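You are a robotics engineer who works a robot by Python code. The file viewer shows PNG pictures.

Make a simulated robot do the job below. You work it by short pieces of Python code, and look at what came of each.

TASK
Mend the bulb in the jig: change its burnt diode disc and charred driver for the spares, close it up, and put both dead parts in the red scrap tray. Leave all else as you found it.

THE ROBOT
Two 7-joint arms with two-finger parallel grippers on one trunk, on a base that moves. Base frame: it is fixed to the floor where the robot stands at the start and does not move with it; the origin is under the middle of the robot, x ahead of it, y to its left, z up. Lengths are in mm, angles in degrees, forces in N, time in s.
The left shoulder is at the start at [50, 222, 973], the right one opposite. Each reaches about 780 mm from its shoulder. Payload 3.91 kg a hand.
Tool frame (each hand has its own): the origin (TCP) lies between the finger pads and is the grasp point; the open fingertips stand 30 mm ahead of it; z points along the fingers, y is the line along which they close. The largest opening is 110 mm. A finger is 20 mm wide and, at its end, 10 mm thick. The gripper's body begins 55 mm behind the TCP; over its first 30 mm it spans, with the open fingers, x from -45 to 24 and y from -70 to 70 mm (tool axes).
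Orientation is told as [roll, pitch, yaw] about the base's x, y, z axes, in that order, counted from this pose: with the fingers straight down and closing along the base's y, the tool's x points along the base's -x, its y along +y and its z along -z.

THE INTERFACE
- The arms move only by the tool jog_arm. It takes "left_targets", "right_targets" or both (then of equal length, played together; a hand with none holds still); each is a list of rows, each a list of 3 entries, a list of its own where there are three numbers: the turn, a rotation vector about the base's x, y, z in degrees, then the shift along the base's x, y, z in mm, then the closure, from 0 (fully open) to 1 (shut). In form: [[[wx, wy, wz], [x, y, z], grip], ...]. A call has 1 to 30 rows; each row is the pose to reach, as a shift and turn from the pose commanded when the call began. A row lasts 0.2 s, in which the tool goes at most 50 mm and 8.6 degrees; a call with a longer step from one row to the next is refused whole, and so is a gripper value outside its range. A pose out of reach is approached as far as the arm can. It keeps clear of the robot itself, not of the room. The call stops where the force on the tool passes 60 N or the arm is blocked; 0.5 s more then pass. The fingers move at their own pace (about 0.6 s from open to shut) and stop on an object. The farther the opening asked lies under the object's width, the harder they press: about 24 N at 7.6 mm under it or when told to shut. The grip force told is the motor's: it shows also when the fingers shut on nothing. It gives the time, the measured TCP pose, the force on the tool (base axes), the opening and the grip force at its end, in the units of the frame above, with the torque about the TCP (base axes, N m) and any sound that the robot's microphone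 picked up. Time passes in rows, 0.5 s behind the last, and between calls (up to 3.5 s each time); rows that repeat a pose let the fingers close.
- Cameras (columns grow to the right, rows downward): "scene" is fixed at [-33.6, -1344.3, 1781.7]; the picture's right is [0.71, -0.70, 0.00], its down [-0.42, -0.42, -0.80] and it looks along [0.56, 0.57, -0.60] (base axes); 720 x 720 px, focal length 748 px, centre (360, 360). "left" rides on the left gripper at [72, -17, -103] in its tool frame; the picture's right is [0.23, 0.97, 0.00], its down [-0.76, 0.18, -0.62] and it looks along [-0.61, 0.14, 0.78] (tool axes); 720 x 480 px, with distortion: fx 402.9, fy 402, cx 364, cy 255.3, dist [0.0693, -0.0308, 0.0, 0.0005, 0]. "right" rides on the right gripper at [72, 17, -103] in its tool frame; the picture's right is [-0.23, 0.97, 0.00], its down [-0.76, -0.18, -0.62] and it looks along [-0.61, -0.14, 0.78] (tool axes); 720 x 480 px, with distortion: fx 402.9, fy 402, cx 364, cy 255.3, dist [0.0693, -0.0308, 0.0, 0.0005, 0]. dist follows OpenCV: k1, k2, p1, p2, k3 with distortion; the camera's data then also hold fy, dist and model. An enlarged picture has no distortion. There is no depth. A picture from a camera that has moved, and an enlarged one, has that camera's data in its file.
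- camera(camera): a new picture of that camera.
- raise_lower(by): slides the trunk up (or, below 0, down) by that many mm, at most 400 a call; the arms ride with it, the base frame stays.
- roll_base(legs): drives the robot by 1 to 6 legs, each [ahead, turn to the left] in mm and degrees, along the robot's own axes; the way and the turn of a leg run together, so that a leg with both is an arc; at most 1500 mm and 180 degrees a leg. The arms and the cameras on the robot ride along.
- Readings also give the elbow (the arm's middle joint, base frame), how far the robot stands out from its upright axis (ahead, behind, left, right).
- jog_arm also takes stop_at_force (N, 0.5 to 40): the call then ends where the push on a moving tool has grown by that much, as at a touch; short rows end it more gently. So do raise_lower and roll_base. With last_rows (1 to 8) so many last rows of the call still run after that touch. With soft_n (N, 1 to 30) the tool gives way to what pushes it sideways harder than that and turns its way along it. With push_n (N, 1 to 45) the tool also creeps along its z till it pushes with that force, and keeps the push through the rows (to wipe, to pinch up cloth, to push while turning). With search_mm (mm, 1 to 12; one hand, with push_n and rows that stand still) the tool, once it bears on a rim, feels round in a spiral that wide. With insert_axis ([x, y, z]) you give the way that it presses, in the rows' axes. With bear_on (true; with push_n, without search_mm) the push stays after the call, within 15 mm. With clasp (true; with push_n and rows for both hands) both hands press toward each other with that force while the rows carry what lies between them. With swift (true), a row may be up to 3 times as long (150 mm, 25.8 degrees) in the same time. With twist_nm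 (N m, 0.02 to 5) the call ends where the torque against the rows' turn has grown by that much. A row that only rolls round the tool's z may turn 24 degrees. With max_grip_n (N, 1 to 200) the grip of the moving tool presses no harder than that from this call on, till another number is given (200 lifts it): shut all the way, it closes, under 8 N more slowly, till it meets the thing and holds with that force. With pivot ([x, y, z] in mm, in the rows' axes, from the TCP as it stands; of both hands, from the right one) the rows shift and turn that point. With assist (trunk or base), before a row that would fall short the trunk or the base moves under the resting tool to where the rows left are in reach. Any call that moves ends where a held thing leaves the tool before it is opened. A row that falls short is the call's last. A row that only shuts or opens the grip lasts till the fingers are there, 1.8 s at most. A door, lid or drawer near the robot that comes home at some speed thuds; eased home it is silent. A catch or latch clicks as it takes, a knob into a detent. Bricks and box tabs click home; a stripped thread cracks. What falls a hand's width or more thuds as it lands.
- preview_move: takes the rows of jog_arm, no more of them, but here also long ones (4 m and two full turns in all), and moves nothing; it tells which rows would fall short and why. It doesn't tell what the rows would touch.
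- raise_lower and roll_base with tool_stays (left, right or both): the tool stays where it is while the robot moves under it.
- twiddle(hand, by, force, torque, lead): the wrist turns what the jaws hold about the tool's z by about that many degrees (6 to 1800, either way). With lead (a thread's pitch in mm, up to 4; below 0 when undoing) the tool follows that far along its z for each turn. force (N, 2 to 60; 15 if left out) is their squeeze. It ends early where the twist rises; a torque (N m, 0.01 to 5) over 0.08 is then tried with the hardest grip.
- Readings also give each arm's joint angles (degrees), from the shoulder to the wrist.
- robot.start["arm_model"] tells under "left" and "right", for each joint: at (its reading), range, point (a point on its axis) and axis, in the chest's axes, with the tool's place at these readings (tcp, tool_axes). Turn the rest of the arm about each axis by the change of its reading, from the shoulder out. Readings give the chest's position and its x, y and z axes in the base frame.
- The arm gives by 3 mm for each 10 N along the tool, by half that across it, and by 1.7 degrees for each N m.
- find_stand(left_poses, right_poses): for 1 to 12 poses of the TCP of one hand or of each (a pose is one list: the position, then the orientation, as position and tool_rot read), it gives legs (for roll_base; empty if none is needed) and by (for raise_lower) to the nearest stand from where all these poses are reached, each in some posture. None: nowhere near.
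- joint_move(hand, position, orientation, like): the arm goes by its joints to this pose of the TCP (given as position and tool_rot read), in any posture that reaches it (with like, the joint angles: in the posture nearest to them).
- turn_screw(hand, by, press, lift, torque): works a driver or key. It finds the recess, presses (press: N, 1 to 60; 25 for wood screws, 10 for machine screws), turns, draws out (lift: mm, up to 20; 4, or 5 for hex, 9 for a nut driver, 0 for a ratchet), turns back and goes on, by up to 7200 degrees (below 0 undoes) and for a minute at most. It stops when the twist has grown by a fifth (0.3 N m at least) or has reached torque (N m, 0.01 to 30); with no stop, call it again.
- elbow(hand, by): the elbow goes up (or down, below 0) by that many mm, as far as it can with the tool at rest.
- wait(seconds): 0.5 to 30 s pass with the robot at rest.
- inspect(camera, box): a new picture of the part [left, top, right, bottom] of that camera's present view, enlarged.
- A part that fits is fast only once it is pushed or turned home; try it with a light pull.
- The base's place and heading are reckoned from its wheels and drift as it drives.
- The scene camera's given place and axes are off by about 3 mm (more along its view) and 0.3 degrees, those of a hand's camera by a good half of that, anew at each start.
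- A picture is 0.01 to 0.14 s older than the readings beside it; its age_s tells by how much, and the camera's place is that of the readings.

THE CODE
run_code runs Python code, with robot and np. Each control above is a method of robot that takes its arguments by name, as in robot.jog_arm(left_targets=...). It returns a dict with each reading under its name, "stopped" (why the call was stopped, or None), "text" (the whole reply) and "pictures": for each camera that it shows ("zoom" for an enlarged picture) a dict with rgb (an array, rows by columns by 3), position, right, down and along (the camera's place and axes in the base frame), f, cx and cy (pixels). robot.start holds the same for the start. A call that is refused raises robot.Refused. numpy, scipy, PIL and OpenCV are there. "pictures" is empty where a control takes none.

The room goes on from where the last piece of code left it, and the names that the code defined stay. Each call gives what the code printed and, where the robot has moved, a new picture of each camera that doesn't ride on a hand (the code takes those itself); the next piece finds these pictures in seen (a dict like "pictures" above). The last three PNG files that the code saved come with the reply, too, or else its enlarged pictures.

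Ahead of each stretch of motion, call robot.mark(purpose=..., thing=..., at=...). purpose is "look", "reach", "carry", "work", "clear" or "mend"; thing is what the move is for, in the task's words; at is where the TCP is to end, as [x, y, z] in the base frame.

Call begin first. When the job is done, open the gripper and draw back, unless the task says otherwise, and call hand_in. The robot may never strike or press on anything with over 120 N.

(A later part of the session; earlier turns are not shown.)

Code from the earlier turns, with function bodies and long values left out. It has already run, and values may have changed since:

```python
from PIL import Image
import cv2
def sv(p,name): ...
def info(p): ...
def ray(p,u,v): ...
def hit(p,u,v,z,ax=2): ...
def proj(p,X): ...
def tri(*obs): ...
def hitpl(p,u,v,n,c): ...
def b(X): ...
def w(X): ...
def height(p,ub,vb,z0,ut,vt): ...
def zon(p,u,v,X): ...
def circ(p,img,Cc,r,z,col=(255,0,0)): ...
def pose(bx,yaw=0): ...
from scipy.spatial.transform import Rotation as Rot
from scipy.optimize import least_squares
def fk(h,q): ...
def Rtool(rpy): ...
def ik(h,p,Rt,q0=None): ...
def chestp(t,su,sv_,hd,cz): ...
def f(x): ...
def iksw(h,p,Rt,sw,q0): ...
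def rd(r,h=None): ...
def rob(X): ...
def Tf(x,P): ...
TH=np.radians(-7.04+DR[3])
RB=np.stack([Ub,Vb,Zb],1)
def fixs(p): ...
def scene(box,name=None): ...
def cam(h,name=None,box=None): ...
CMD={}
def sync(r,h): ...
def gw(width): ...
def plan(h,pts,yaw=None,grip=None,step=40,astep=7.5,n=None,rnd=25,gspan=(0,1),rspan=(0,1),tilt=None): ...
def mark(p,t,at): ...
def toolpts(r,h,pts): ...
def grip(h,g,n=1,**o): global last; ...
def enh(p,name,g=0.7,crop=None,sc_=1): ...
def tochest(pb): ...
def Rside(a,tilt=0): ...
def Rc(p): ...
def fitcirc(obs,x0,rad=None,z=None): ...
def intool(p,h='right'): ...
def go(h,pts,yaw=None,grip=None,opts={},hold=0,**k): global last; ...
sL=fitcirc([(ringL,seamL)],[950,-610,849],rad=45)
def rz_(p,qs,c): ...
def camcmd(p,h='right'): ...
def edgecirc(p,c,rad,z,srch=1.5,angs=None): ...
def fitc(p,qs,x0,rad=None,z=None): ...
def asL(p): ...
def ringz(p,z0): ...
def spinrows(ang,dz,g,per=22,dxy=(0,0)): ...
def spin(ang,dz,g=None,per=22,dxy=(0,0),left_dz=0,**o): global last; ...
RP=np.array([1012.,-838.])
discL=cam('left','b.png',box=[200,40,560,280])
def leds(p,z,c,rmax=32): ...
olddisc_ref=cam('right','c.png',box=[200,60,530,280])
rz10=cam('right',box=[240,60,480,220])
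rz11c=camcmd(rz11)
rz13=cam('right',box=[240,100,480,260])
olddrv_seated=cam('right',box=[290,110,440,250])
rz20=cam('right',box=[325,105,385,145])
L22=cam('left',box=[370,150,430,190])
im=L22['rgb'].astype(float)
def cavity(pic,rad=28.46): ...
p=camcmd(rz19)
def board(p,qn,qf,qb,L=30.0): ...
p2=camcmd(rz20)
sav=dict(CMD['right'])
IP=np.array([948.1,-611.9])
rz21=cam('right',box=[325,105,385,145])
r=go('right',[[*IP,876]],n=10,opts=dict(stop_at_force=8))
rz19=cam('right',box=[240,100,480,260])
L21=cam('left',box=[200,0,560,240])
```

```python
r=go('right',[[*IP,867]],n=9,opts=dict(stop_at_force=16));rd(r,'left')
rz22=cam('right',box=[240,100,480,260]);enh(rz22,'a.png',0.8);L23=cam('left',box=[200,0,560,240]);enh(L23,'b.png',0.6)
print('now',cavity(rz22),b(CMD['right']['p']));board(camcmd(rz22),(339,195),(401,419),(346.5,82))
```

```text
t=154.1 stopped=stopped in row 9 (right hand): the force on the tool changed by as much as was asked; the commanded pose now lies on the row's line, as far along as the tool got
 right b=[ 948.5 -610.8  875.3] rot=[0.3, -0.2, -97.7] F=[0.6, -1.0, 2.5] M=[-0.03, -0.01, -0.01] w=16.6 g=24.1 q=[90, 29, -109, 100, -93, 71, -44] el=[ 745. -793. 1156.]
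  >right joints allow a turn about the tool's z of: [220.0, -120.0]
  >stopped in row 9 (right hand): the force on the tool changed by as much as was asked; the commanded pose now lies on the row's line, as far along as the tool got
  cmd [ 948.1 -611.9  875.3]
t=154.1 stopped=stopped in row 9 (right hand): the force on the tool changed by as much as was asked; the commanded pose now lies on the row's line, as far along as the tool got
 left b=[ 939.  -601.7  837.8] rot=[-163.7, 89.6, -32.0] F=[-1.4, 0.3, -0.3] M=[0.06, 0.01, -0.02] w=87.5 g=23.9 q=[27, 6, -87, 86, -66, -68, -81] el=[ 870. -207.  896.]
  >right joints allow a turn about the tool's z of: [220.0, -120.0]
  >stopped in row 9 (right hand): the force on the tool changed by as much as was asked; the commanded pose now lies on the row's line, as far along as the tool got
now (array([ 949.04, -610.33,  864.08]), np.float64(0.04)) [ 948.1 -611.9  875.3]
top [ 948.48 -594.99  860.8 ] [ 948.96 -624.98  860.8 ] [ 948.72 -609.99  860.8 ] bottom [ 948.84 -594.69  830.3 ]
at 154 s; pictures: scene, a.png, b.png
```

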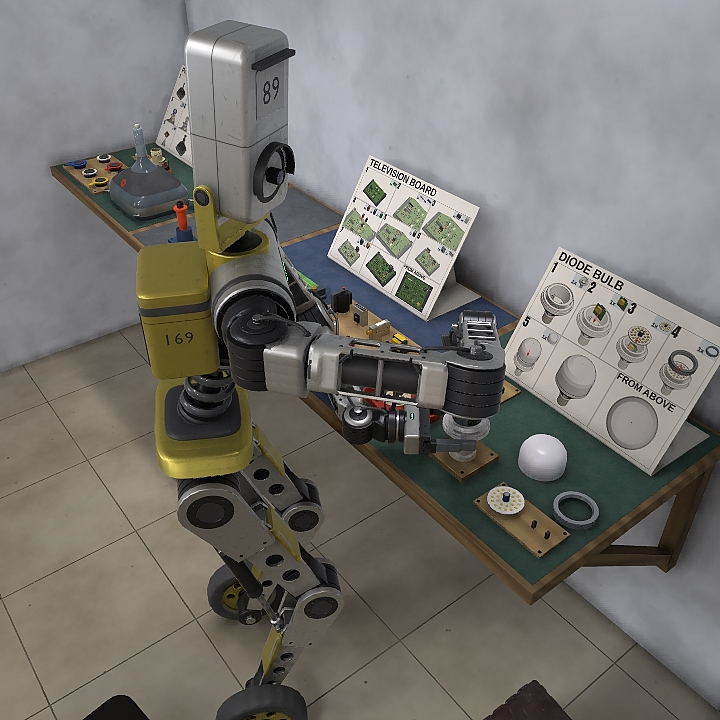

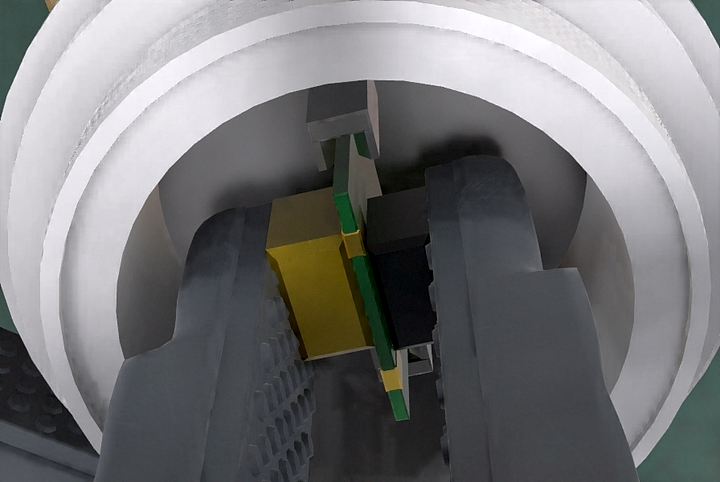

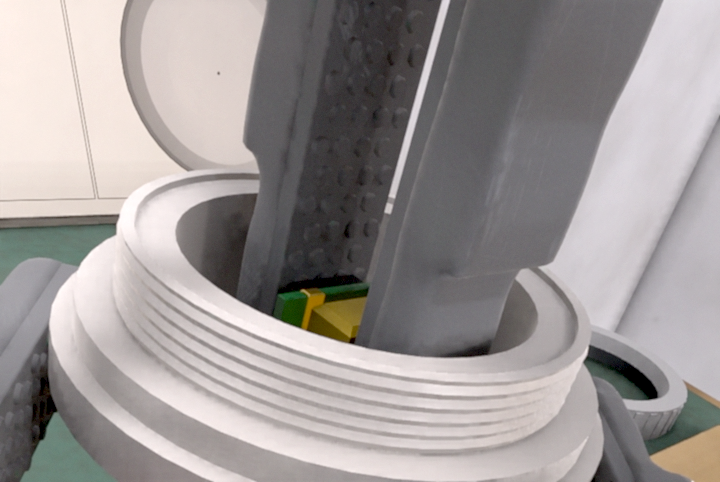

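```python
r=go('right',[[*IP,878.3]],n=5,opts=dict(stop_at_force=4.5),hold=2);rd(r,'left')
rz23=cam('right',box=[240,100,480,260]);L24=cam('left',box=[200,0,560,240]);enh(L24,'b.png',0.6)
print('now',cavity(rz23),b(CMD['right']['p']))
```

```text
t=155.6 stopped=None
 right b=[ 947.9 -611.3  877. ] rot=[0.2, -0.1, -97.7] F=[0.5, 0.7, 0.3] M=[0.01, 0.0, -0.02] w=16.6 g=24.4 q=[91, 29, -109, 100, -93, 72, -44] el=[ 742. -794. 1158.]
  >right joints allow a turn about the tool's z of: [220.0, -120.0]
  cmd [ 948.1 -611.9  878.3]
t=155.6 stopped=None
 left b=[ 939.1 -601.8  837.8] rot=[-167.8, 89.6, -36.2] F=[-0.6, 0.3, 0.2] M=[0.0, 0.04, -0.05] w=87.5 g=23.5 q=[27, 6, -87, 86, -66, -68, -81] el=[ 870. -207.  896.]
  >right joints allow a turn about the tool's z of: [220.0, -120.0]
now (array([ 949.36, -610.52,  865.11]), np.float64(0.04)) [ 948.1 -611.9  878.3]
at 156 s; pictures: scene, b.png
```

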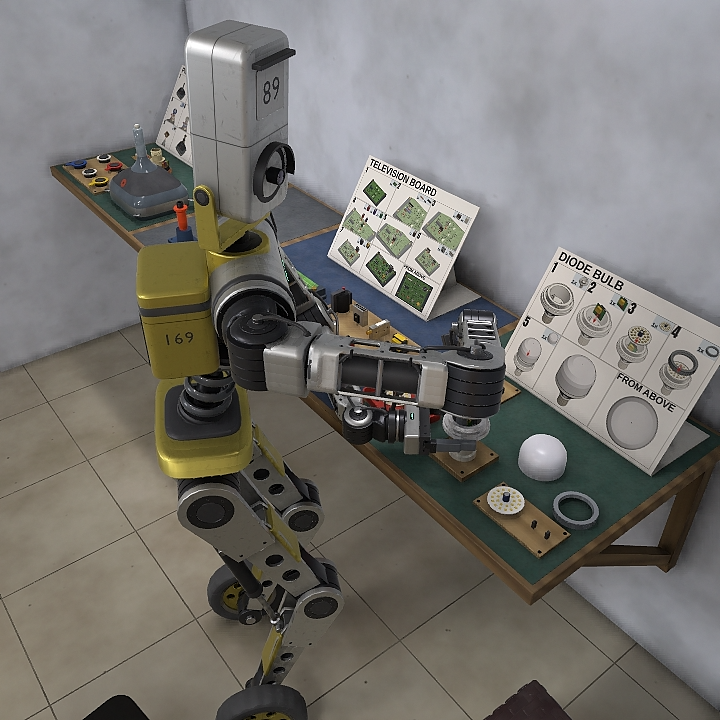

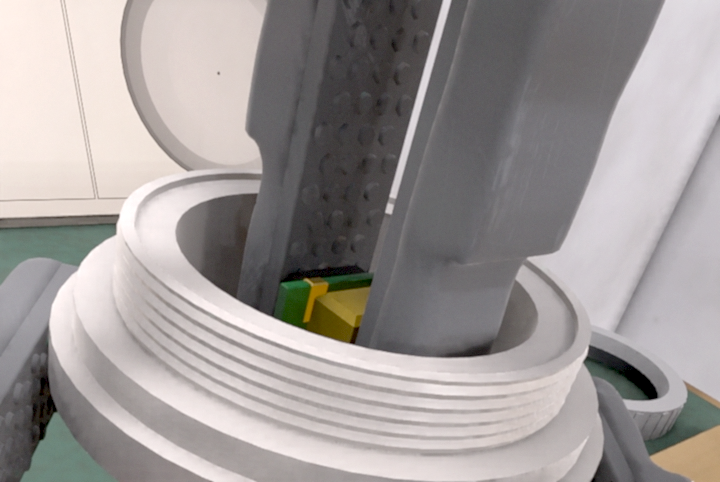

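```python
r=go('right',[[*IP,863]],n=12,opts=dict(stop_at_force=25));rd(r,'left')
rz22=cam('right',box=[240,100,480,260]);enh(rz22,'a.png',0.8);L23=cam('left',box=[200,0,560,240]);enh(L23,'b.png',0.6)
print('now',cavity(rz22),b(CMD['right']['p']))
```

```text
t=158.5 stopped=stopped in row 12 (right hand): the force on the tool changed by as much as was asked; the commanded pose now lies on the row's line, as far along as the tool got
 right b=[ 948.3 -611.9  875.3] rot=[0.3, -0.2, -97.7] F=[1.4, 0.0, 2.3] M=[0.04, -0.04, -0.04] w=16.6 g=24.2 q=[90, 29, -109, 100, -93, 72, -44] el=[ 744. -797. 1158.]
  >right joints allow a turn about the tool's z of: [220.0, -120.0]
  >stopped in row 12 (right hand): the force on the tool changed by as much as was asked; the commanded pose now lies on the row's line, as far along as the tool got
  cmd [ 948.1 -611.9  875.3]
t=158.5 stopped=stopped in row 12 (right hand): the force on the tool changed by as much as was asked; the commanded pose now lies on the row's line, as far along as the tool got
 left b=[ 939.3 -601.8  837.8] rot=[-169.2, 89.4, -37.6] F=[-1.2, 0.4, 2.1] M=[-0.05, -0.02, -0.01] w=87.5 g=24.0 q=[27, 6, -87, 86, -67, -68, -81] el=[ 870. -207.  896.]
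  >right joints allow a turn about the tool's z of: [220.0, -120.0]
  >stopped in row 12 (right hand): the force on the tool changed by as much as was asked; the commanded pose now lies on the row's line, as far along as the tool got
now (array([ 949.23, -610.16,  864.32]), np.float64(0.06)) [ 948.1 -611.9  875.3]
at 158 s; pictures: scene, a.png, b.png
```

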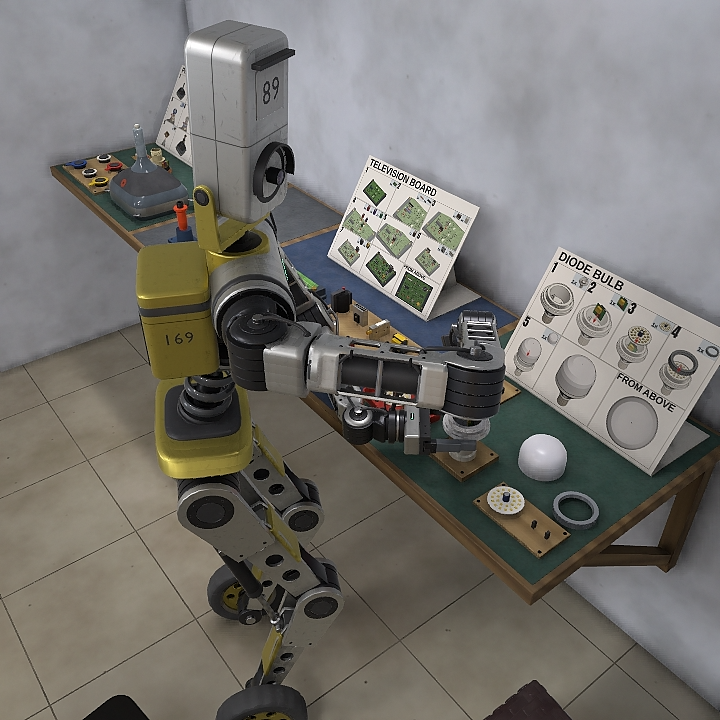

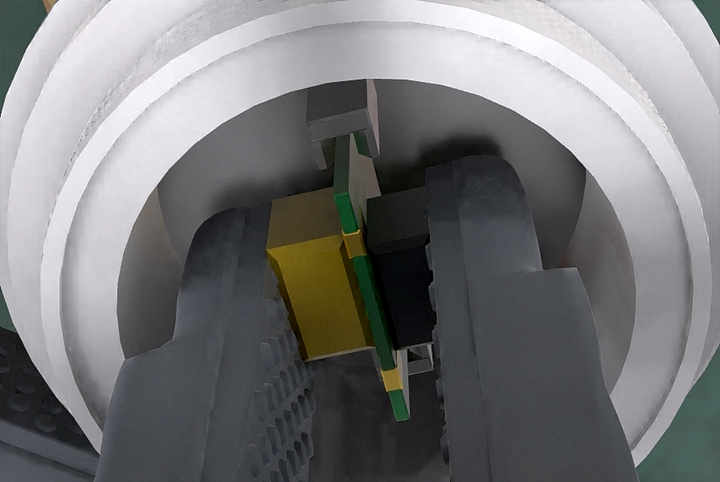

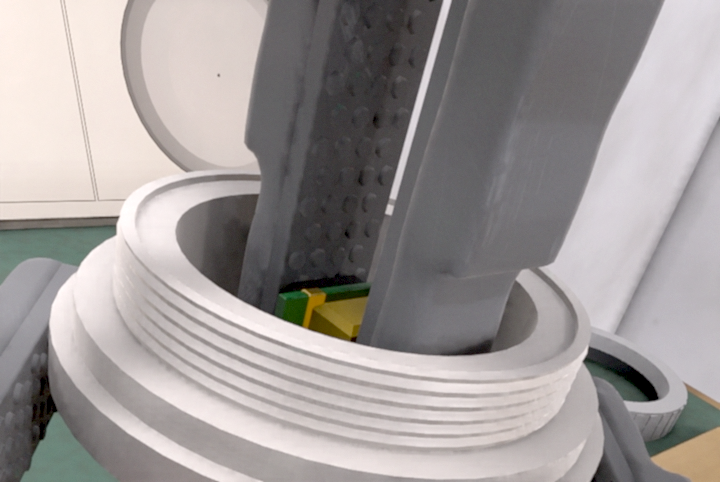

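```python
mark('clear','spare driver',[*IP,920])
r=grip('right',gw(23))
SP=np.array([920.3,-753.8])
mark('reach','spare diode disc',[*SP,813])
r=go('right',[[*IP,935],[*SP,930],[*SP,835]],grip=gw(28),gspan=(0.4,0.8),rnd=32,step=35)
```

```text
t=159.1 stopped=None
 right b=[ 946.7 -610.6  873.1] rot=[0.3, -0.2, -97.7] F=[-0.3, -0.3, -0.5] M=[0.04, 0.03, 0.02] w=22.3 g=0.0 q=[90, 29, -109, 100, -94, 71, -44] el=[ 744. -797. 1158.]
  >right joints allow a turn about the tool's z of: [220.0, -120.0]
t=161.8 stopped=None
 right b=[ 919.8 -754.1  832.9] rot=[0.2, -0.4, -97.6] F=[-0.6, 0.8, -0.7] M=[-0.03, 0.02, 0.0] w=28.2 g=0.0 q=[86, 45, -111, 92, -95, 66, -67] el=[ 672. -837. 1136.]
  >right joints allow a turn about the tool's z of: [240.0, -100.0]
  cmd [ 920.3 -753.8  835. ]
at 162 s; pictures: scene
```

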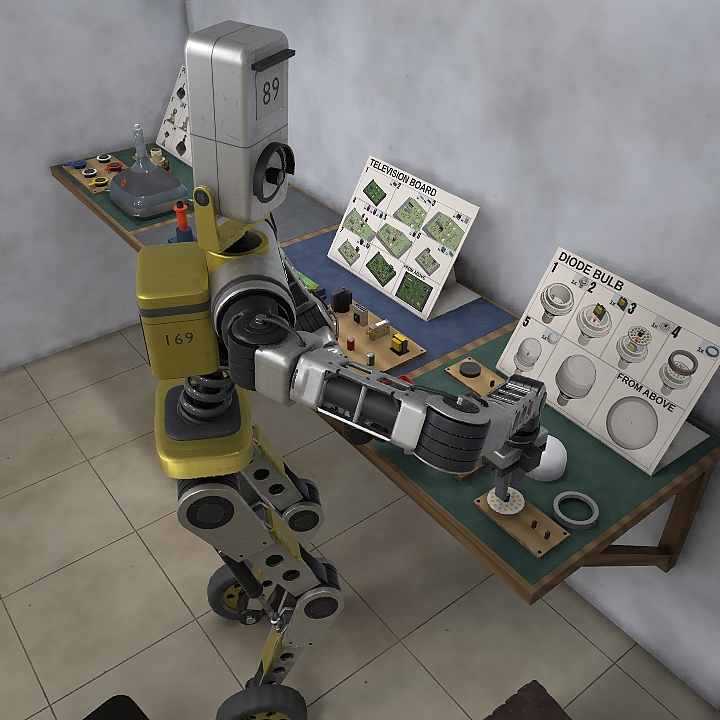

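```python
drvL2=cam('left',box=[280,80,480,213]);enh(drvL2,'b.png',0.6)
rz24=cam('right','a.png',box=[200,40,530,260]);p=camcmd(rz24)
Ld=leds(p,780.5,SP);print(Ld[:,:5])
```

```text
[[ 904.61 -754.9    15.73 -175.97   22.26]
 [ 909.91 -763.99   14.56 -135.56   20.84]
 [ 919.96 -767.86   14.06  -91.38   17.89]
 [ 929.71 -763.72   13.68  -46.5    21.64]
 [ 934.32 -754.05   14.02   -1.04   13.77]
 [ 933.   -744.25   15.89   36.95   21.55]
 [ 924.88 -737.62   16.82   74.19   22.1 ]
 [ 914.34 -737.73   17.14  110.34   22.26]
 [ 906.34 -744.53   16.76  146.43   21.81]
 [ 901.49 -769.03   24.2  -141.01   19.54]
 [ 909.74 -775.06   23.74 -116.4    21.63]
 [ 919.99 -777.09   23.3   -90.77   21.68]
 [ 930.19 -774.78   23.19  -64.76   22.18]
 [ 944.66 -749.13   24.8    10.86   22.05]
 [ 941.36 -739.3    25.57   34.56   21.73]
 [ 934.3  -731.63   26.22   57.73   21.96]
 [ 924.73 -727.53   26.64   80.43   22.21]
 [ 914.28 -727.66   26.82  102.97   22.46]
 [ 904.81 -731.99   26.75  125.39   22.11]
 [ 897.86 -739.77   26.46  147.98   22.18]
 [ 894.74 -749.71   25.88  170.91   22.7 ]]
at 162 s; pictures: b.png, a.png
```

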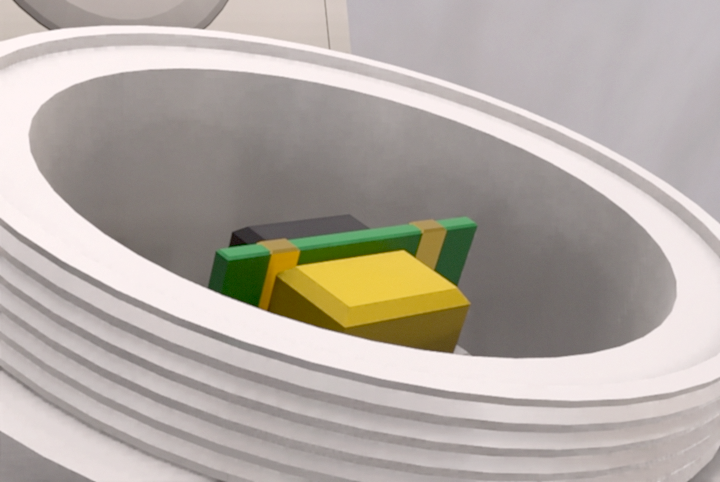

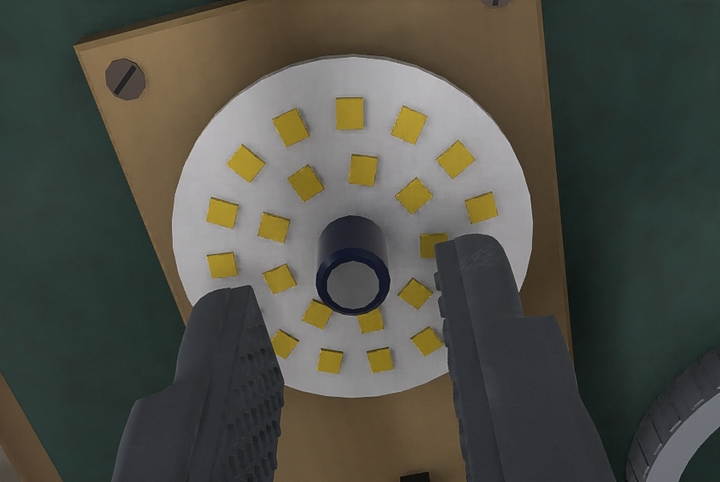

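```python
def ledfit(pic,c,z0):
    p=camcmd(pic);Ld=leds(p,z0,c);Ld=Ld[(Ld[:,2]>20)&(Ld[:,4]>0.94*np.median(Ld[:,4]))]
    return fitc(p,Ld[:,5:7],[*c,z0],rad=25.15)
f_=ledfit(rz24,SP,780.5);print(f_)
SP=f_[0][:2].copy();zS=f_[0][2]+33
r=go('right',[[*SP,zS]],step=12)
r=grip('right',1,max_grip_n=20)
rz25=cam('right','c.png',box=[200,60,530,280]);print(ledfit(rz25,SP,zS-33))
BR=np.array([949.2,-610.2])
mark('carry','spare diode disc',[*BR,899])
r=go('right',[[*SP,935],[*BR,938],[*BR,910]],yaw=-88.8,rnd=30,step=30)
```

```text
(array([ 919.68, -752.32,  779.93,   25.15]), np.float64(0.04))
t=162.7 stopped=None
 right b=[ 919.9 -750.2  811.5] rot=[0.2, -0.4, -97.6] F=[-0.8, -0.6, -1.0] M=[-0.03, -0.02, -0.02] w=28.2 g=0.1 q=[84, 44, -111, 91, -96, 64, -67] el=[ 676. -836. 1128.]
  >right joints allow a turn about the tool's z of: [240.0, -100.0]
  cmd [ 919.68 -752.32  812.93]
t=163.7 stopped=None
 right b=[ 920.2 -750.3  811.8] rot=[0.3, -0.4, -97.6] F=[-0.4, -1.0, 1.4] M=[0.0, 0.03, 0.01] w=11.6 g=18.1 q=[84, 44, -111, 91, -96, 64, -67] el=[ 676. -836. 1128.]
  >right joints allow a turn about the tool's z of: [240.0, -100.0]
(array([ 919.22, -752.93,  779.96,   25.15]), np.float64(0.02))
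t=166.8 stopped=None
 right b=[ 948.7 -608.9  907.1] rot=[0.1, -0.2, -97.2] F=[0.5, -0.6, -1.5] M=[0.0, -0.02, 0.03] w=11.6 g=18.3 q=[94, 30, -106, 101, -90, 75, -45] el=[ 743. -794. 1175.]
  >right joints allow a turn about the tool's z of: [210.0, -120.0]
  cmd [ 949.2 -610.2  910. ]
at 167 s; pictures: scene, c.png
```

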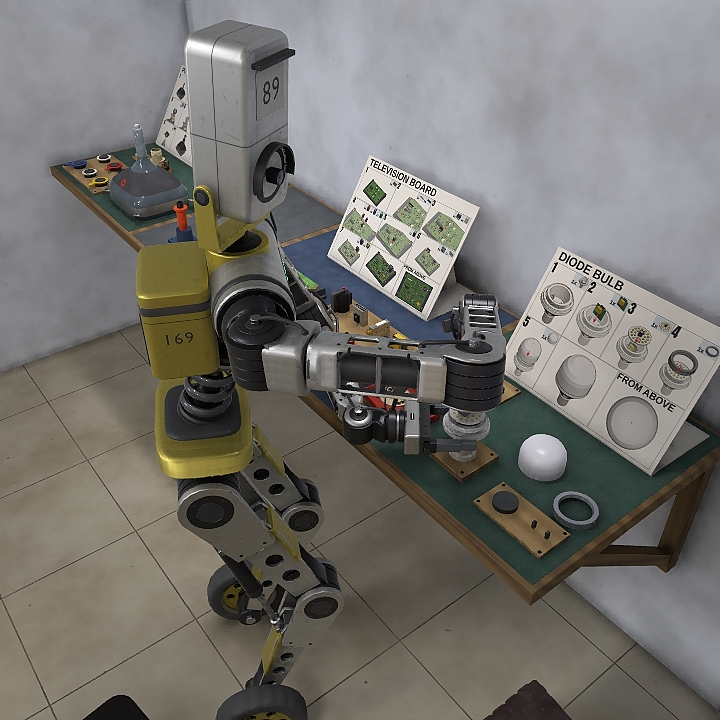

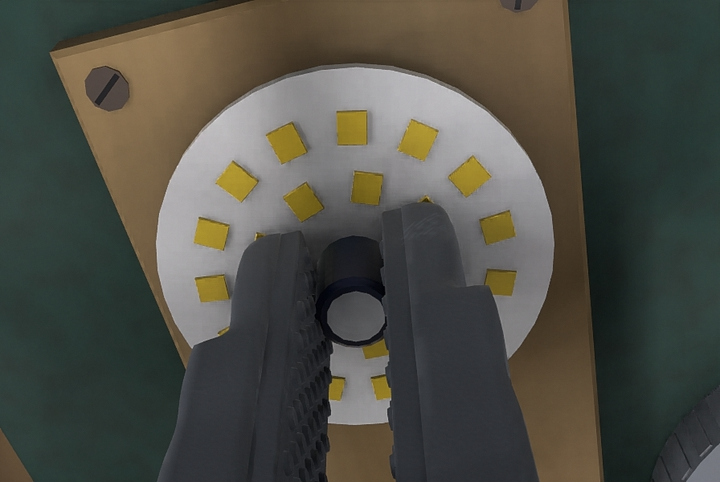

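```python
rz26=cam('right','a.png',box=[200,45,530,265]);c=b(CMD['right']['p'])
print('disc',ledfit(rz26,c[:2],c[2]-33))
L25=cam('left','b.png',box=[200,0,560,240])
sav=dict(CMD['right']);CMD['right']=dict(sav,p=w([949.3,-610.5,912]),R=Rot.from_euler('z',-90+np.degrees(TH),degrees=True))
p=camcmd(rz10);CMD['right']=sav
lip_in=[(106,300),(120,200),(170,112),(260,59),(360,43),(460,62),(550,115),(605,200),(620,290)]
f0=fitc(p,lip_in,[949,-610,35],z=865.5);e=edgecirc(p,f0[0][:2],f0[0][3],865.5,0.5,np.arange(0,190,4))
print(rz_(p,e,np.array([948.48,-609.8])),fitc(p,e,[949,-610,35],z=865.5))
```

```text
disc (array([ 948.76, -610.78,  877.18,   25.15]), np.float64(0.02))
(array([ 34.35, 865.11]), np.float64(0.1752842702987394)) (array([ 948.53, -609.62,  865.5 ,   34.27]), np.float64(0.03))
at 167 s; pictures: a.png, b.png
```

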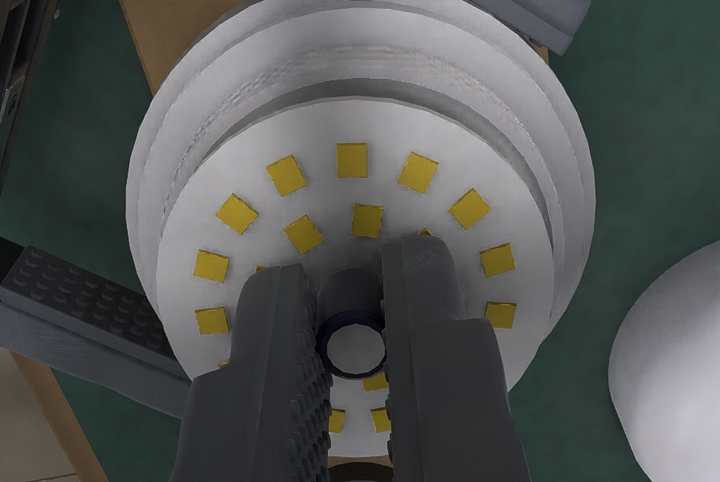

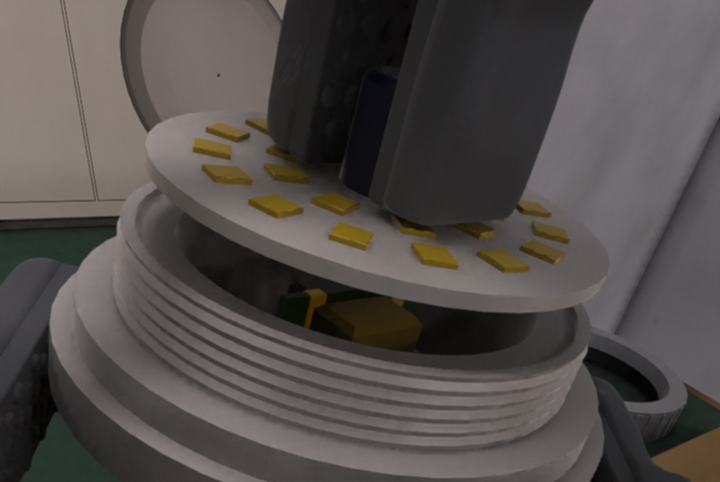

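```python
def ledpose(p,c,z0,sat=0.42):
    im=p['rgb'].astype(float);m=((im[...,0]>45)&(im[...,1]>0.68*im[...,0])&(im[...,2]<sat*im[...,0])).astype(np.uint8)
    m=cv2.morphologyEx(m,cv2.MORPH_OPEN,np.ones((3,3)));n,lab,st,cen=cv2.connectedComponentsWithStats(m)
    model=np.array([[15.4*np.cos(a),15.4*np.sin(a),0] for a in np.radians(np.arange(-90,270,40))]+[[25.15*np.cos(a),25.15*np.sin(a),0] for a in np.radians(np.arange(-90,270,24))])
    ob=[];M=[]
    for i in range(1,n):
        P=b(hit(p,*cen[i],z0));a1=np.linalg.norm(np.cross(hit(p,cen[i][0]+1,cen[i][1],z0)-w(P),hit(p,cen[i][0],cen[i][1]+1,z0)-w(P)))*st[i,4]
        d=np.linalg.norm(model[:,:2]+c-P[:2],axis=1)
        if d.min()<4.5 and 19<a1<40: ob.append(cen[i]);M.append(model[d.argmin()])
    ob=np.array(ob);M=np.array(M)
    s=least_squares(lambda x:(proj(p,(Rot.from_rotvec(x[3:],degrees=True).apply(M)+x[:3])@RB.T)-ob).ravel(),[*c,z0,0,0,0],loss='cauchy',f_scale=0.5)
    return s.x,len(ob),np.median(np.abs(s.fun)).round(2)
print('old L',ledpose(asL(discL),sL[0][:2],867.5))
print('new L',ledpose(asL(L25),sL[0][:2],877))
p=camcmd(rz26);print('new R',ledpose(p,BR,877))
def rim(pic):
    p=camcmd(pic);out=[]
    for rad,dz,angs in[(34.3,0,np.arange(20,140,4)),(45.2,-16.3,np.r_[np.arange(-10,40,3),np.arange(120,175,3)])]:
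        out.append((rad,dz,edgecirc(p,[949.3,-610.3],rad,865.8+dz,1.2,angs)))
    def f(x,z=None): return np.array([np.linalg.norm(b(hit(p,*q,(x[2] if z is None else z)+dz))[:2]-x[:2])-rad for rad,dz,e in out for q in e])
    s=least_squares(f,[949,-610,865.5],loss='cauchy',f_scale=.15);return s.x,np.median(np.abs(s.fun)).round(2),[fitc(p,e,[949,-610,865.5+dz],rad=rad) for rad,dz,e in out]
print(rim(rz26))
sav=dict(CMD['right']);CMD['right']=dict(sav,p=w([949.3,-610.5,899.5]),R=Rot.from_euler('z',-120+np.degrees(TH),degrees=True))
print('old R',ledpose(camcmd(olddisc_ref),BR,866.5),rim(olddisc_ref));CMD['right']=sav
```

```text
old L (array([ 953.71, -614.05,  867.04,    0.09,    0.26,    0.69]), 17, np.float64(0.06))
new L (array([ 952.98, -613.51,  876.99,    0.72,    0.71,    1.04]), 8, np.float64(0.19))
new R (array([ 948.71, -610.86,  876.6 ,    0.83,    0.48,    1.09]), 11, np.float64(0.07))
(array([ 949.81, -610.78,  867.27]), np.float64(0.1), [(array([ 950.08, -610.92,  866.85,   34.3 ]), np.float64(0.03)), (array([ 949.74, -610.78,  851.02,   45.2 ]), np.float64(0.07))])
old R (array([ 949.14, -609.79,  867.08,   -0.24,    0.29,    0.71]), 9, np.float64(0.12)) (array([ 949.99, -609.15,  868.08]), np.float64(0.04), [(array([ 949.87, -609.26,  867.4 ,   34.3 ]), np.float64(0.02)), (array([ 949.86, -609.1 ,  851.51,   45.2 ]), np.float64(0.04))])
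at 167 s; pictures: none, as the robot has not moved
```

```python
DPn=np.array([950.1,-610.5])
r=go('right',[[*DPn,903]],n=4)
L26=cam('left','a.png',box=[200,40,560,280]);print('new L',ledpose(asL(L26),np.array([953.5,-614]),870))
rz27=cam('right',box=[200,45,530,265]);print('new R',ledpose(camcmd(rz27),DPn,870),rim(rz27))
```

```text
t=168.0 stopped=None
 right b=[ 949.1 -609.1  900.8] rot=[0.0, -0.2, -97.2] F=[-0.1, 0.9, 0.3] M=[-0.02, 0.02, 0.02] w=11.6 g=18.4 q=[93, 29, -107, 101, -90, 74, -45] el=[ 742. -796. 1170.]
  >right joints allow a turn about the tool's z of: [210.0, -120.0]
  cmd [ 950.1 -610.5  903. ]
new L (array([ 953.28, -614.12,  870.57,    0.58,    0.66,    0.99]), 9, np.float64(0.21))
new R (array([ 949.6 , -611.17,  869.59,    0.81,    0.54,    1.05]), 11, np.float64(0.1)) (array([ 950.4 , -610.46,  866.76]), np.float64(0.08), [(array([ 950.71, -610.48,  866.79,   34.3 ]), np.float64(0.04)), (array([ 950.35, -610.44,  850.35,   45.2 ]), np.float64(0.05))])
at 168 s; pictures: scene, a.png
```

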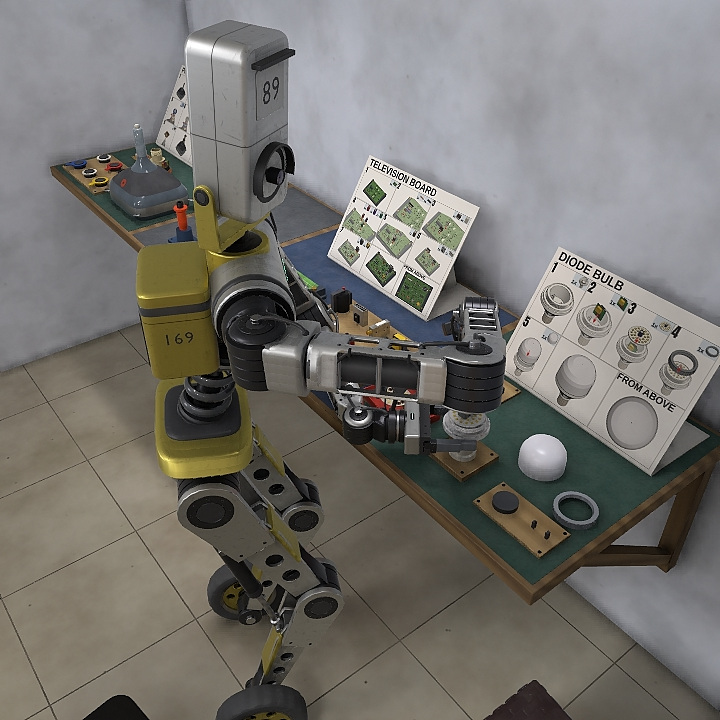

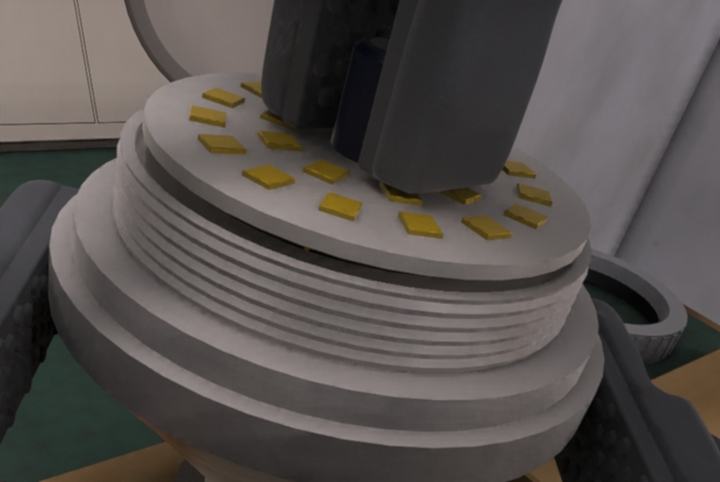

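```python
DPn=np.array([950.8,-610.4])
r=go('right',[[*DPn,894.5]],n=9,opts=dict(stop_at_force=7))
L27=cam('left','a.png',box=[200,40,560,280]);print('new L',ledpose(asL(L27),np.array([953.5,-614]),867.5))
rz28=cam('right','b.png',box=[200,60,530,280]);print('new R',ledpose(camcmd(rz28),DPn,b(CMD['right']['p'])[2]-33))
```

```text
t=170.2 stopped=stopped in row 9 (right hand): the force on the tool changed by as much as was asked; the commanded pose now lies on the row's line, as far along as the tool got
 right b=[ 950.6 -609.5  897.3] rot=[0.1, -0.2, -97.2] F=[0.0, -0.1, 0.1] M=[0.01, 0.01, -0.03] w=11.6 g=18.8 q=[92, 29, -107, 100, -91, 74, -45] el=[ 741. -794. 1170.]
  >right joints allow a turn about the tool's z of: [210.0, -120.0]
  >stopped in row 9 (right hand): the force on the tool changed by as much as was asked; the commanded pose now lies on the row's line, as far along as the tool got
  cmd [ 950.57 -610.43  897.29]
new L (array([ 954.44, -614.04,  867.06,    0.72,    1.03,    1.18]), 9, np.float64(0.16))
new R (array([ 950.06, -611.1 ,  863.94,    0.73,    0.74,    1.13]), 11, np.float64(0.09))
at 170 s; pictures: scene, a.png, b.png
```

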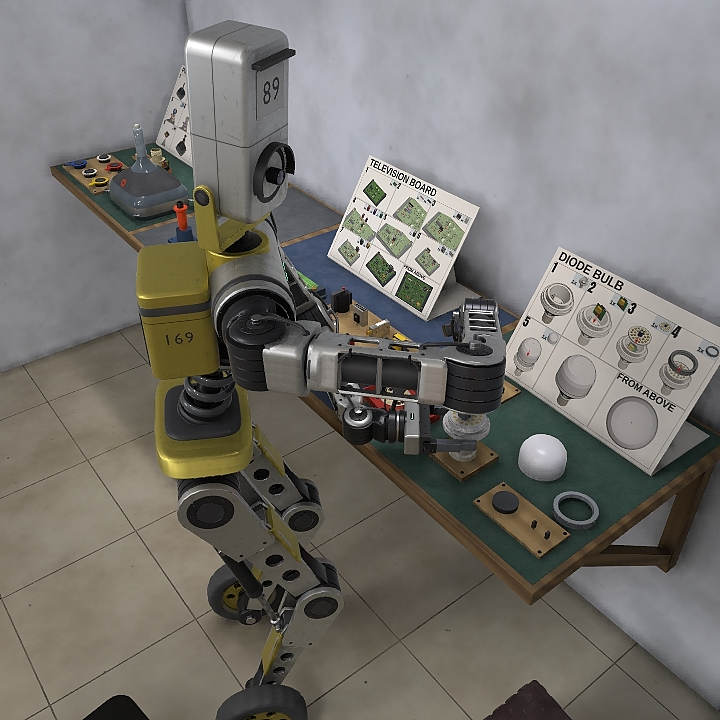

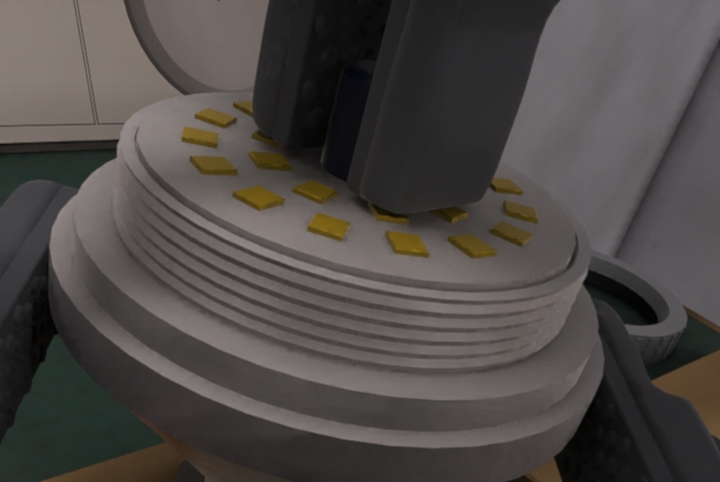

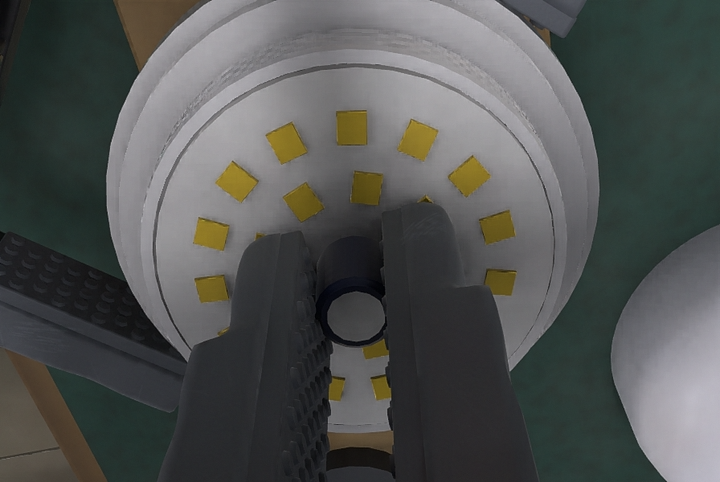

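```python
mark('clear','spare diode disc',[*DPn,930])
r=grip('right',gw(26))
mark('reach','ring of the bulb',[*RP,792])
c=b(CMD['right']['p'])
r=go('right',[[c[0],c[1],938],[*RP,925],[*RP,822]],yaw=-40,grip=gw(94),gspan=(0.15,0.6),rspan=(0.1,0.8),rnd=35,step=40)
```

```text
t=170.8 stopped=None
 right b=[ 950.5 -609.4  897.3] rot=[0.0, -0.2, -97.2] F=[-0.1, 0.3, 0.1] M=[0.03, -0.01, 0.04] w=25.4 g=0.0 q=[92, 29, -107, 100, -91, 74, -45] el=[ 741. -794. 1170.]
  >right joints allow a turn about the tool's z of: [210.0, -120.0]
t=173.9 stopped=None
 right b=[1011.  -838.9  820.6] rot=[0.4, 0.0, -48.1] F=[0.6, -0.3, 0.4] M=[0.02, 0.01, 0.01] w=93.6 g=0.0 q=[79, 28, -102, 47, -85, 70, -146] el=[ 742. -786. 1103.]
  >right joints allow a turn about the tool's z of: [320.0, -20.0]
  cmd [1012. -838.  822.]
at 174 s; pictures: scene
```

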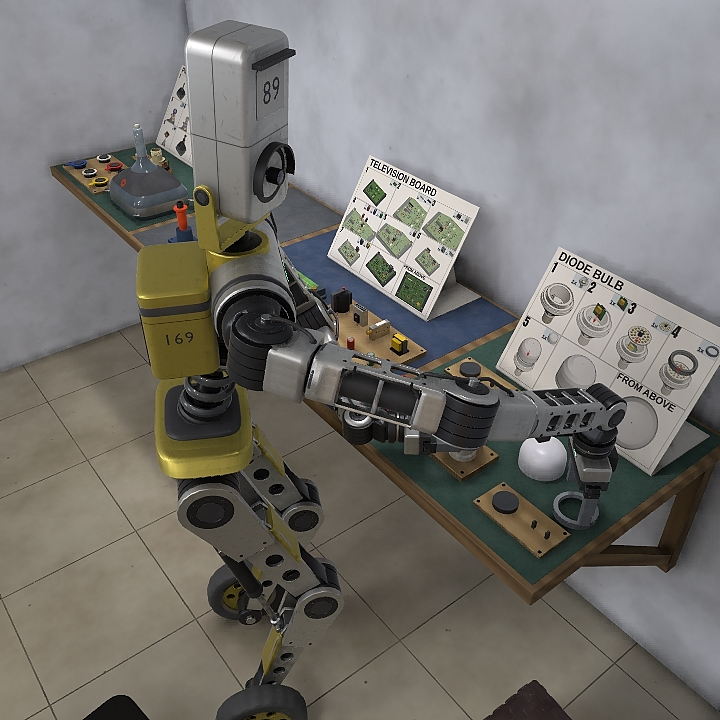

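```python
L28=cam('left','a.png',box=[200,40,560,280]);print('new L',ledpose(asL(L28),np.array([953.5,-614]),867.5))
rz29=cam('right','b.png',box=[180,30,540,270]);p=camcmd(rz29)
def ringfit(pic,c,z0,srch=3):
    p=camcmd(pic);e=edgecirc(p,c,32.4,z0,srch);f=fitc(p,e,[*c,z0],rad=32.4)
    e=edgecirc(p,f[0][:2],32.4,f[0][2],0.6);return fitc(p,e,f[0][:3],rad=32.4)
print(ringfit(rz29,RP,774))
```

```text
new L (array([ 954.36, -614.02,  867.09,    0.58,    1.01,    1.05]), 21, np.float64(0.11))
(array([1012.08, -837.61,  773.62,   32.4 ]), np.float64(0.06))
at 174 s; pictures: a.png, b.png
```

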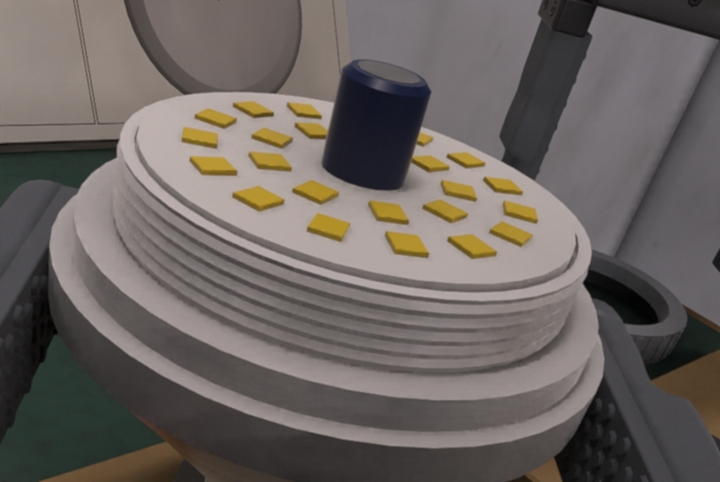

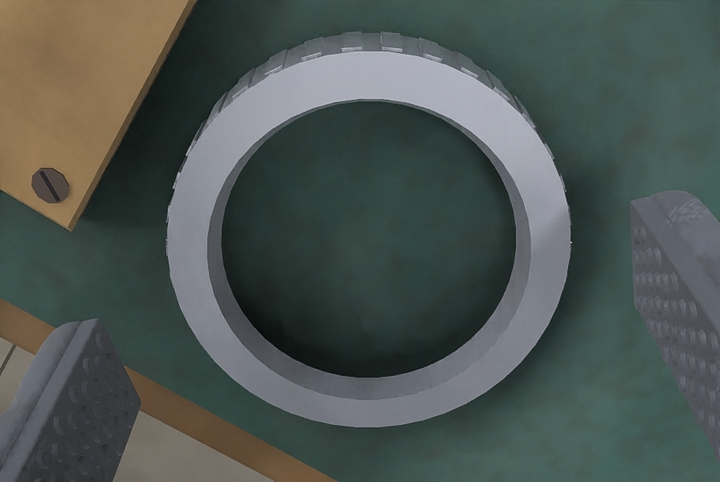

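```python
RP=np.array([1012.1,-837.7])
r=go('right',[[*RP,792.3]],step=14)
r=grip('right',1,max_grip_n=22)
print(ringfit(cam('right',box=[180,60,540,300]),RP,773.8))
BR=np.array([950.2,-610.6])
mark('carry','ring of the bulb',[*BR,895])
r=go('right',[[*RP,938],[*BR,942],[*BR,903]],yaw=15,rspan=(0.25,0.92),rnd=28,step=35)
```

```text
t=175.0 stopped=None
 right b=[1011.  -838.   792.1] rot=[0.4, 0.0, -48.2] F=[0.5, 0.2, 0.3] M=[0.01, -0.04, 0.01] w=93.6 g=0.0 q=[75, 26, -101, 42, -85, 68, -149] el=[ 751. -776. 1086.]
  >right joints allow a turn about the tool's z of: [320.0, -20.0]
  cmd [1012.1 -837.7  792.3]
t=176.0 stopped=None
 right b=[1011.2 -837.8  792.3] rot=[0.0, -0.2, -48.4] F=[1.2, 0.9, 0.5] M=[-0.02, 0.01, -0.01] w=79.1 g=23.9 q=[75, 25, -102, 42, -86, 68, -148] el=[ 751. -776. 1086.]
  >right joints allow a turn about the tool's z of: [320.0, -20.0]
(array([1011.8 , -837.81,  773.28,   32.4 ]), np.float64(0.06))
t=180.2 stopped=None
 right b=[ 949.7 -609.6  903.2] rot=[0.0, -0.2, 7.0] F=[-0.5, 0.4, -0.4] M=[-0.01, -0.01, -0.03] w=79.1 g=24.3 q=[91, 30, -104, 101, -92, 76, -149] el=[ 740. -799. 1161.]
  >right joints allow a turn about the tool's z of: [320.0, -20.0]
  cmd [ 950.2 -610.6  903. ]
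at 180 s; pictures: scene, 262_zoom.png
```

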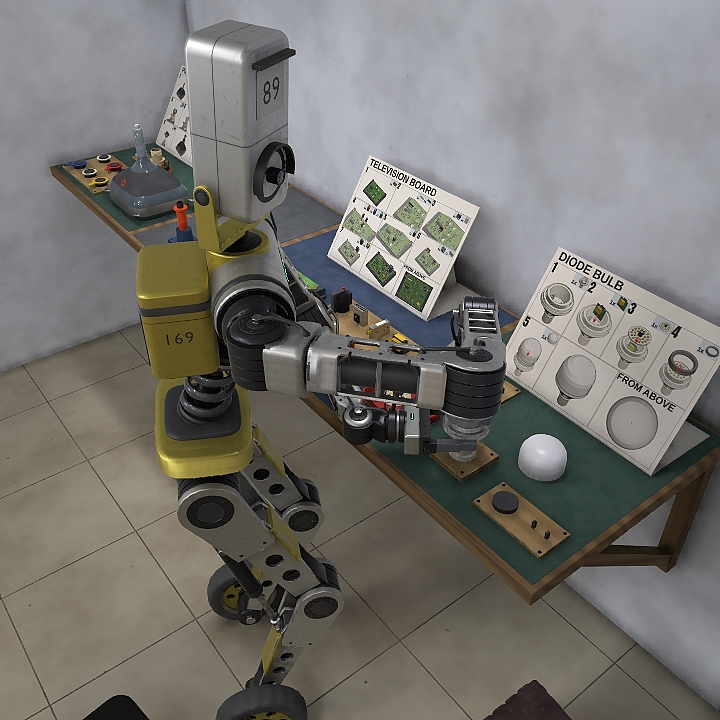

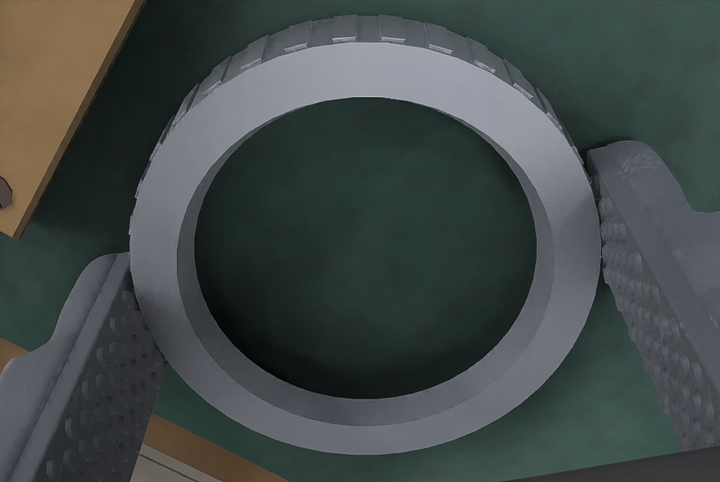

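```python
rz30=cam('right','a.png',box=[180,60,540,300]);print(ringfit(rz30,BR,884.6));print(ledpose(camcmd(rz30),BR,864.5))
L29=cam('left','b.png',box=[200,20,560,260])
```

```text
(array([ 950.27, -610.95,  883.84,   32.4 ]), np.float64(0.08))
(array([ 951.78, -611.76,  864.49,   -0.15,    0.76,    0.95]), 16, np.float64(0.14))
at 180 s; pictures: a.png, b.png
```

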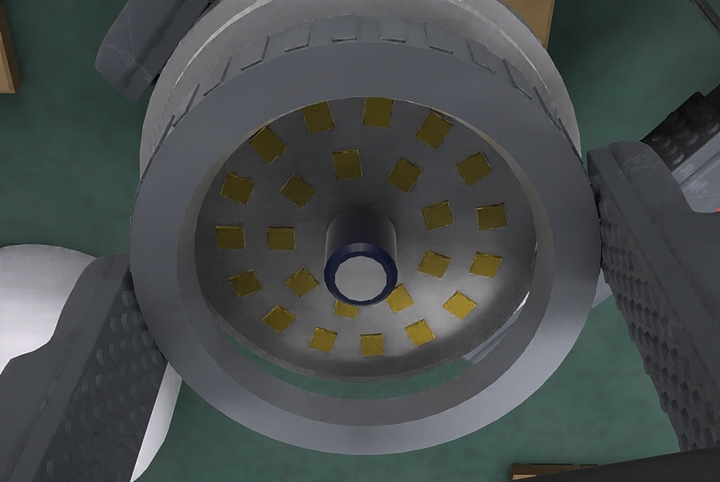

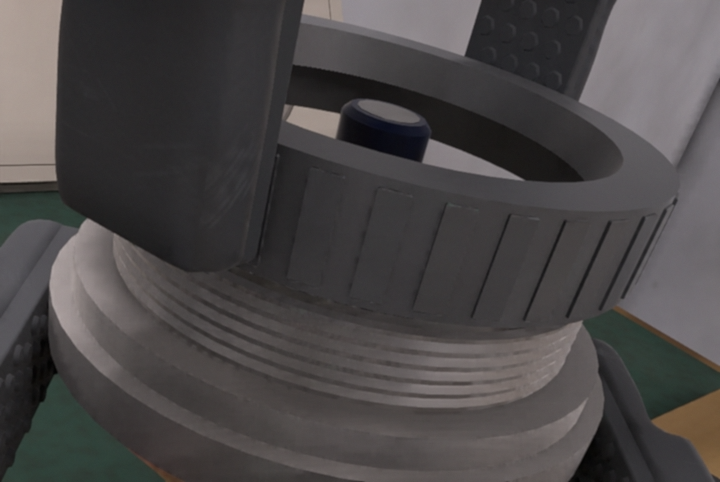

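```python
BR=np.array([951.2,-611.2])
r=go('right',[[*BR,900]],n=2)
r=go('right',[[*BR,888]],n=10,opts=dict(stop_at_force=4));rd(r,'left')
c=b(CMD['right']['p'])
rz30=cam('right','a.png',box=[180,60,540,300]);print(ringfit(rz30,BR,c[2]-19));print(ledpose(camcmd(rz30),BR,864.5))
L30=cam('left','b.png',box=[200,40,560,280]);print(ringz(L30,878))
```

```text
t=180.7 stopped=None
 right b=[ 951.1 -611.6  899.7] rot=[0.0, -0.2, 7.0] F=[0.0, 0.1, 0.9] M=[0.01, 0.01, 0.01] w=79.1 g=24.2 q=[91, 30, -105, 101, -92, 76, -149] el=[ 740. -799. 1161.]
  >right joints allow a turn about the tool's z of: [320.0, -20.0]
  cmd [ 951.2 -611.2  900. ]
t=182.6 stopped=stopped in row 7 (right hand): the force on the tool changed by as much as was asked; the commanded pose now lies on the row's line, as far along as the tool got
 right b=[ 950.9 -611.1  893.9] rot=[0.3, 0.1, 6.9] F=[-1.8, 1.6, 0.5] M=[0.06, 0.08, 0.0] w=79.1 g=23.5 q=[90, 30, -105, 100, -92, 76, -150] el=[ 740. -797. 1158.]
  >right joints allow a turn about the tool's z of: [320.0, -20.0]
  >stopped in row 7 (right hand): the force on the tool changed by as much as was asked; the commanded pose now lies on the row's line, as far along as the tool got
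  cmd [ 951.2 -611.2  893.9]
t=182.6 stopped=stopped in row 7 (right hand): the force on the tool changed by as much as was asked; the commanded pose now lies on the row's line, as far along as the tool got
 left b=[ 940.4 -600.7  837.7] rot=[156.8, 89.6, -71.5] F=[1.0, -0.4, -0.3] M=[0.06, 0.11, -0.03] w=87.2 g=24.4 q=[27, 6, -87, 86, -66, -68, -81] el=[ 870. -207.  895.]
  >right joints allow a turn about the tool's z of: [320.0, -20.0]
  >stopped in row 7 (right hand): the force on the tool changed by as much as was asked; the commanded pose now lies on the row's line, as far along as the tool got
(array([ 951.19, -611.55,  874.41,   32.4 ]), np.float64(0.09))
(array([ 952.05, -611.41,  863.84,   -0.37,    0.9 ,    1.23]), 21, np.float64(0.12))
878.6243079831888
at 183 s; pictures: scene, a.png, b.png
```

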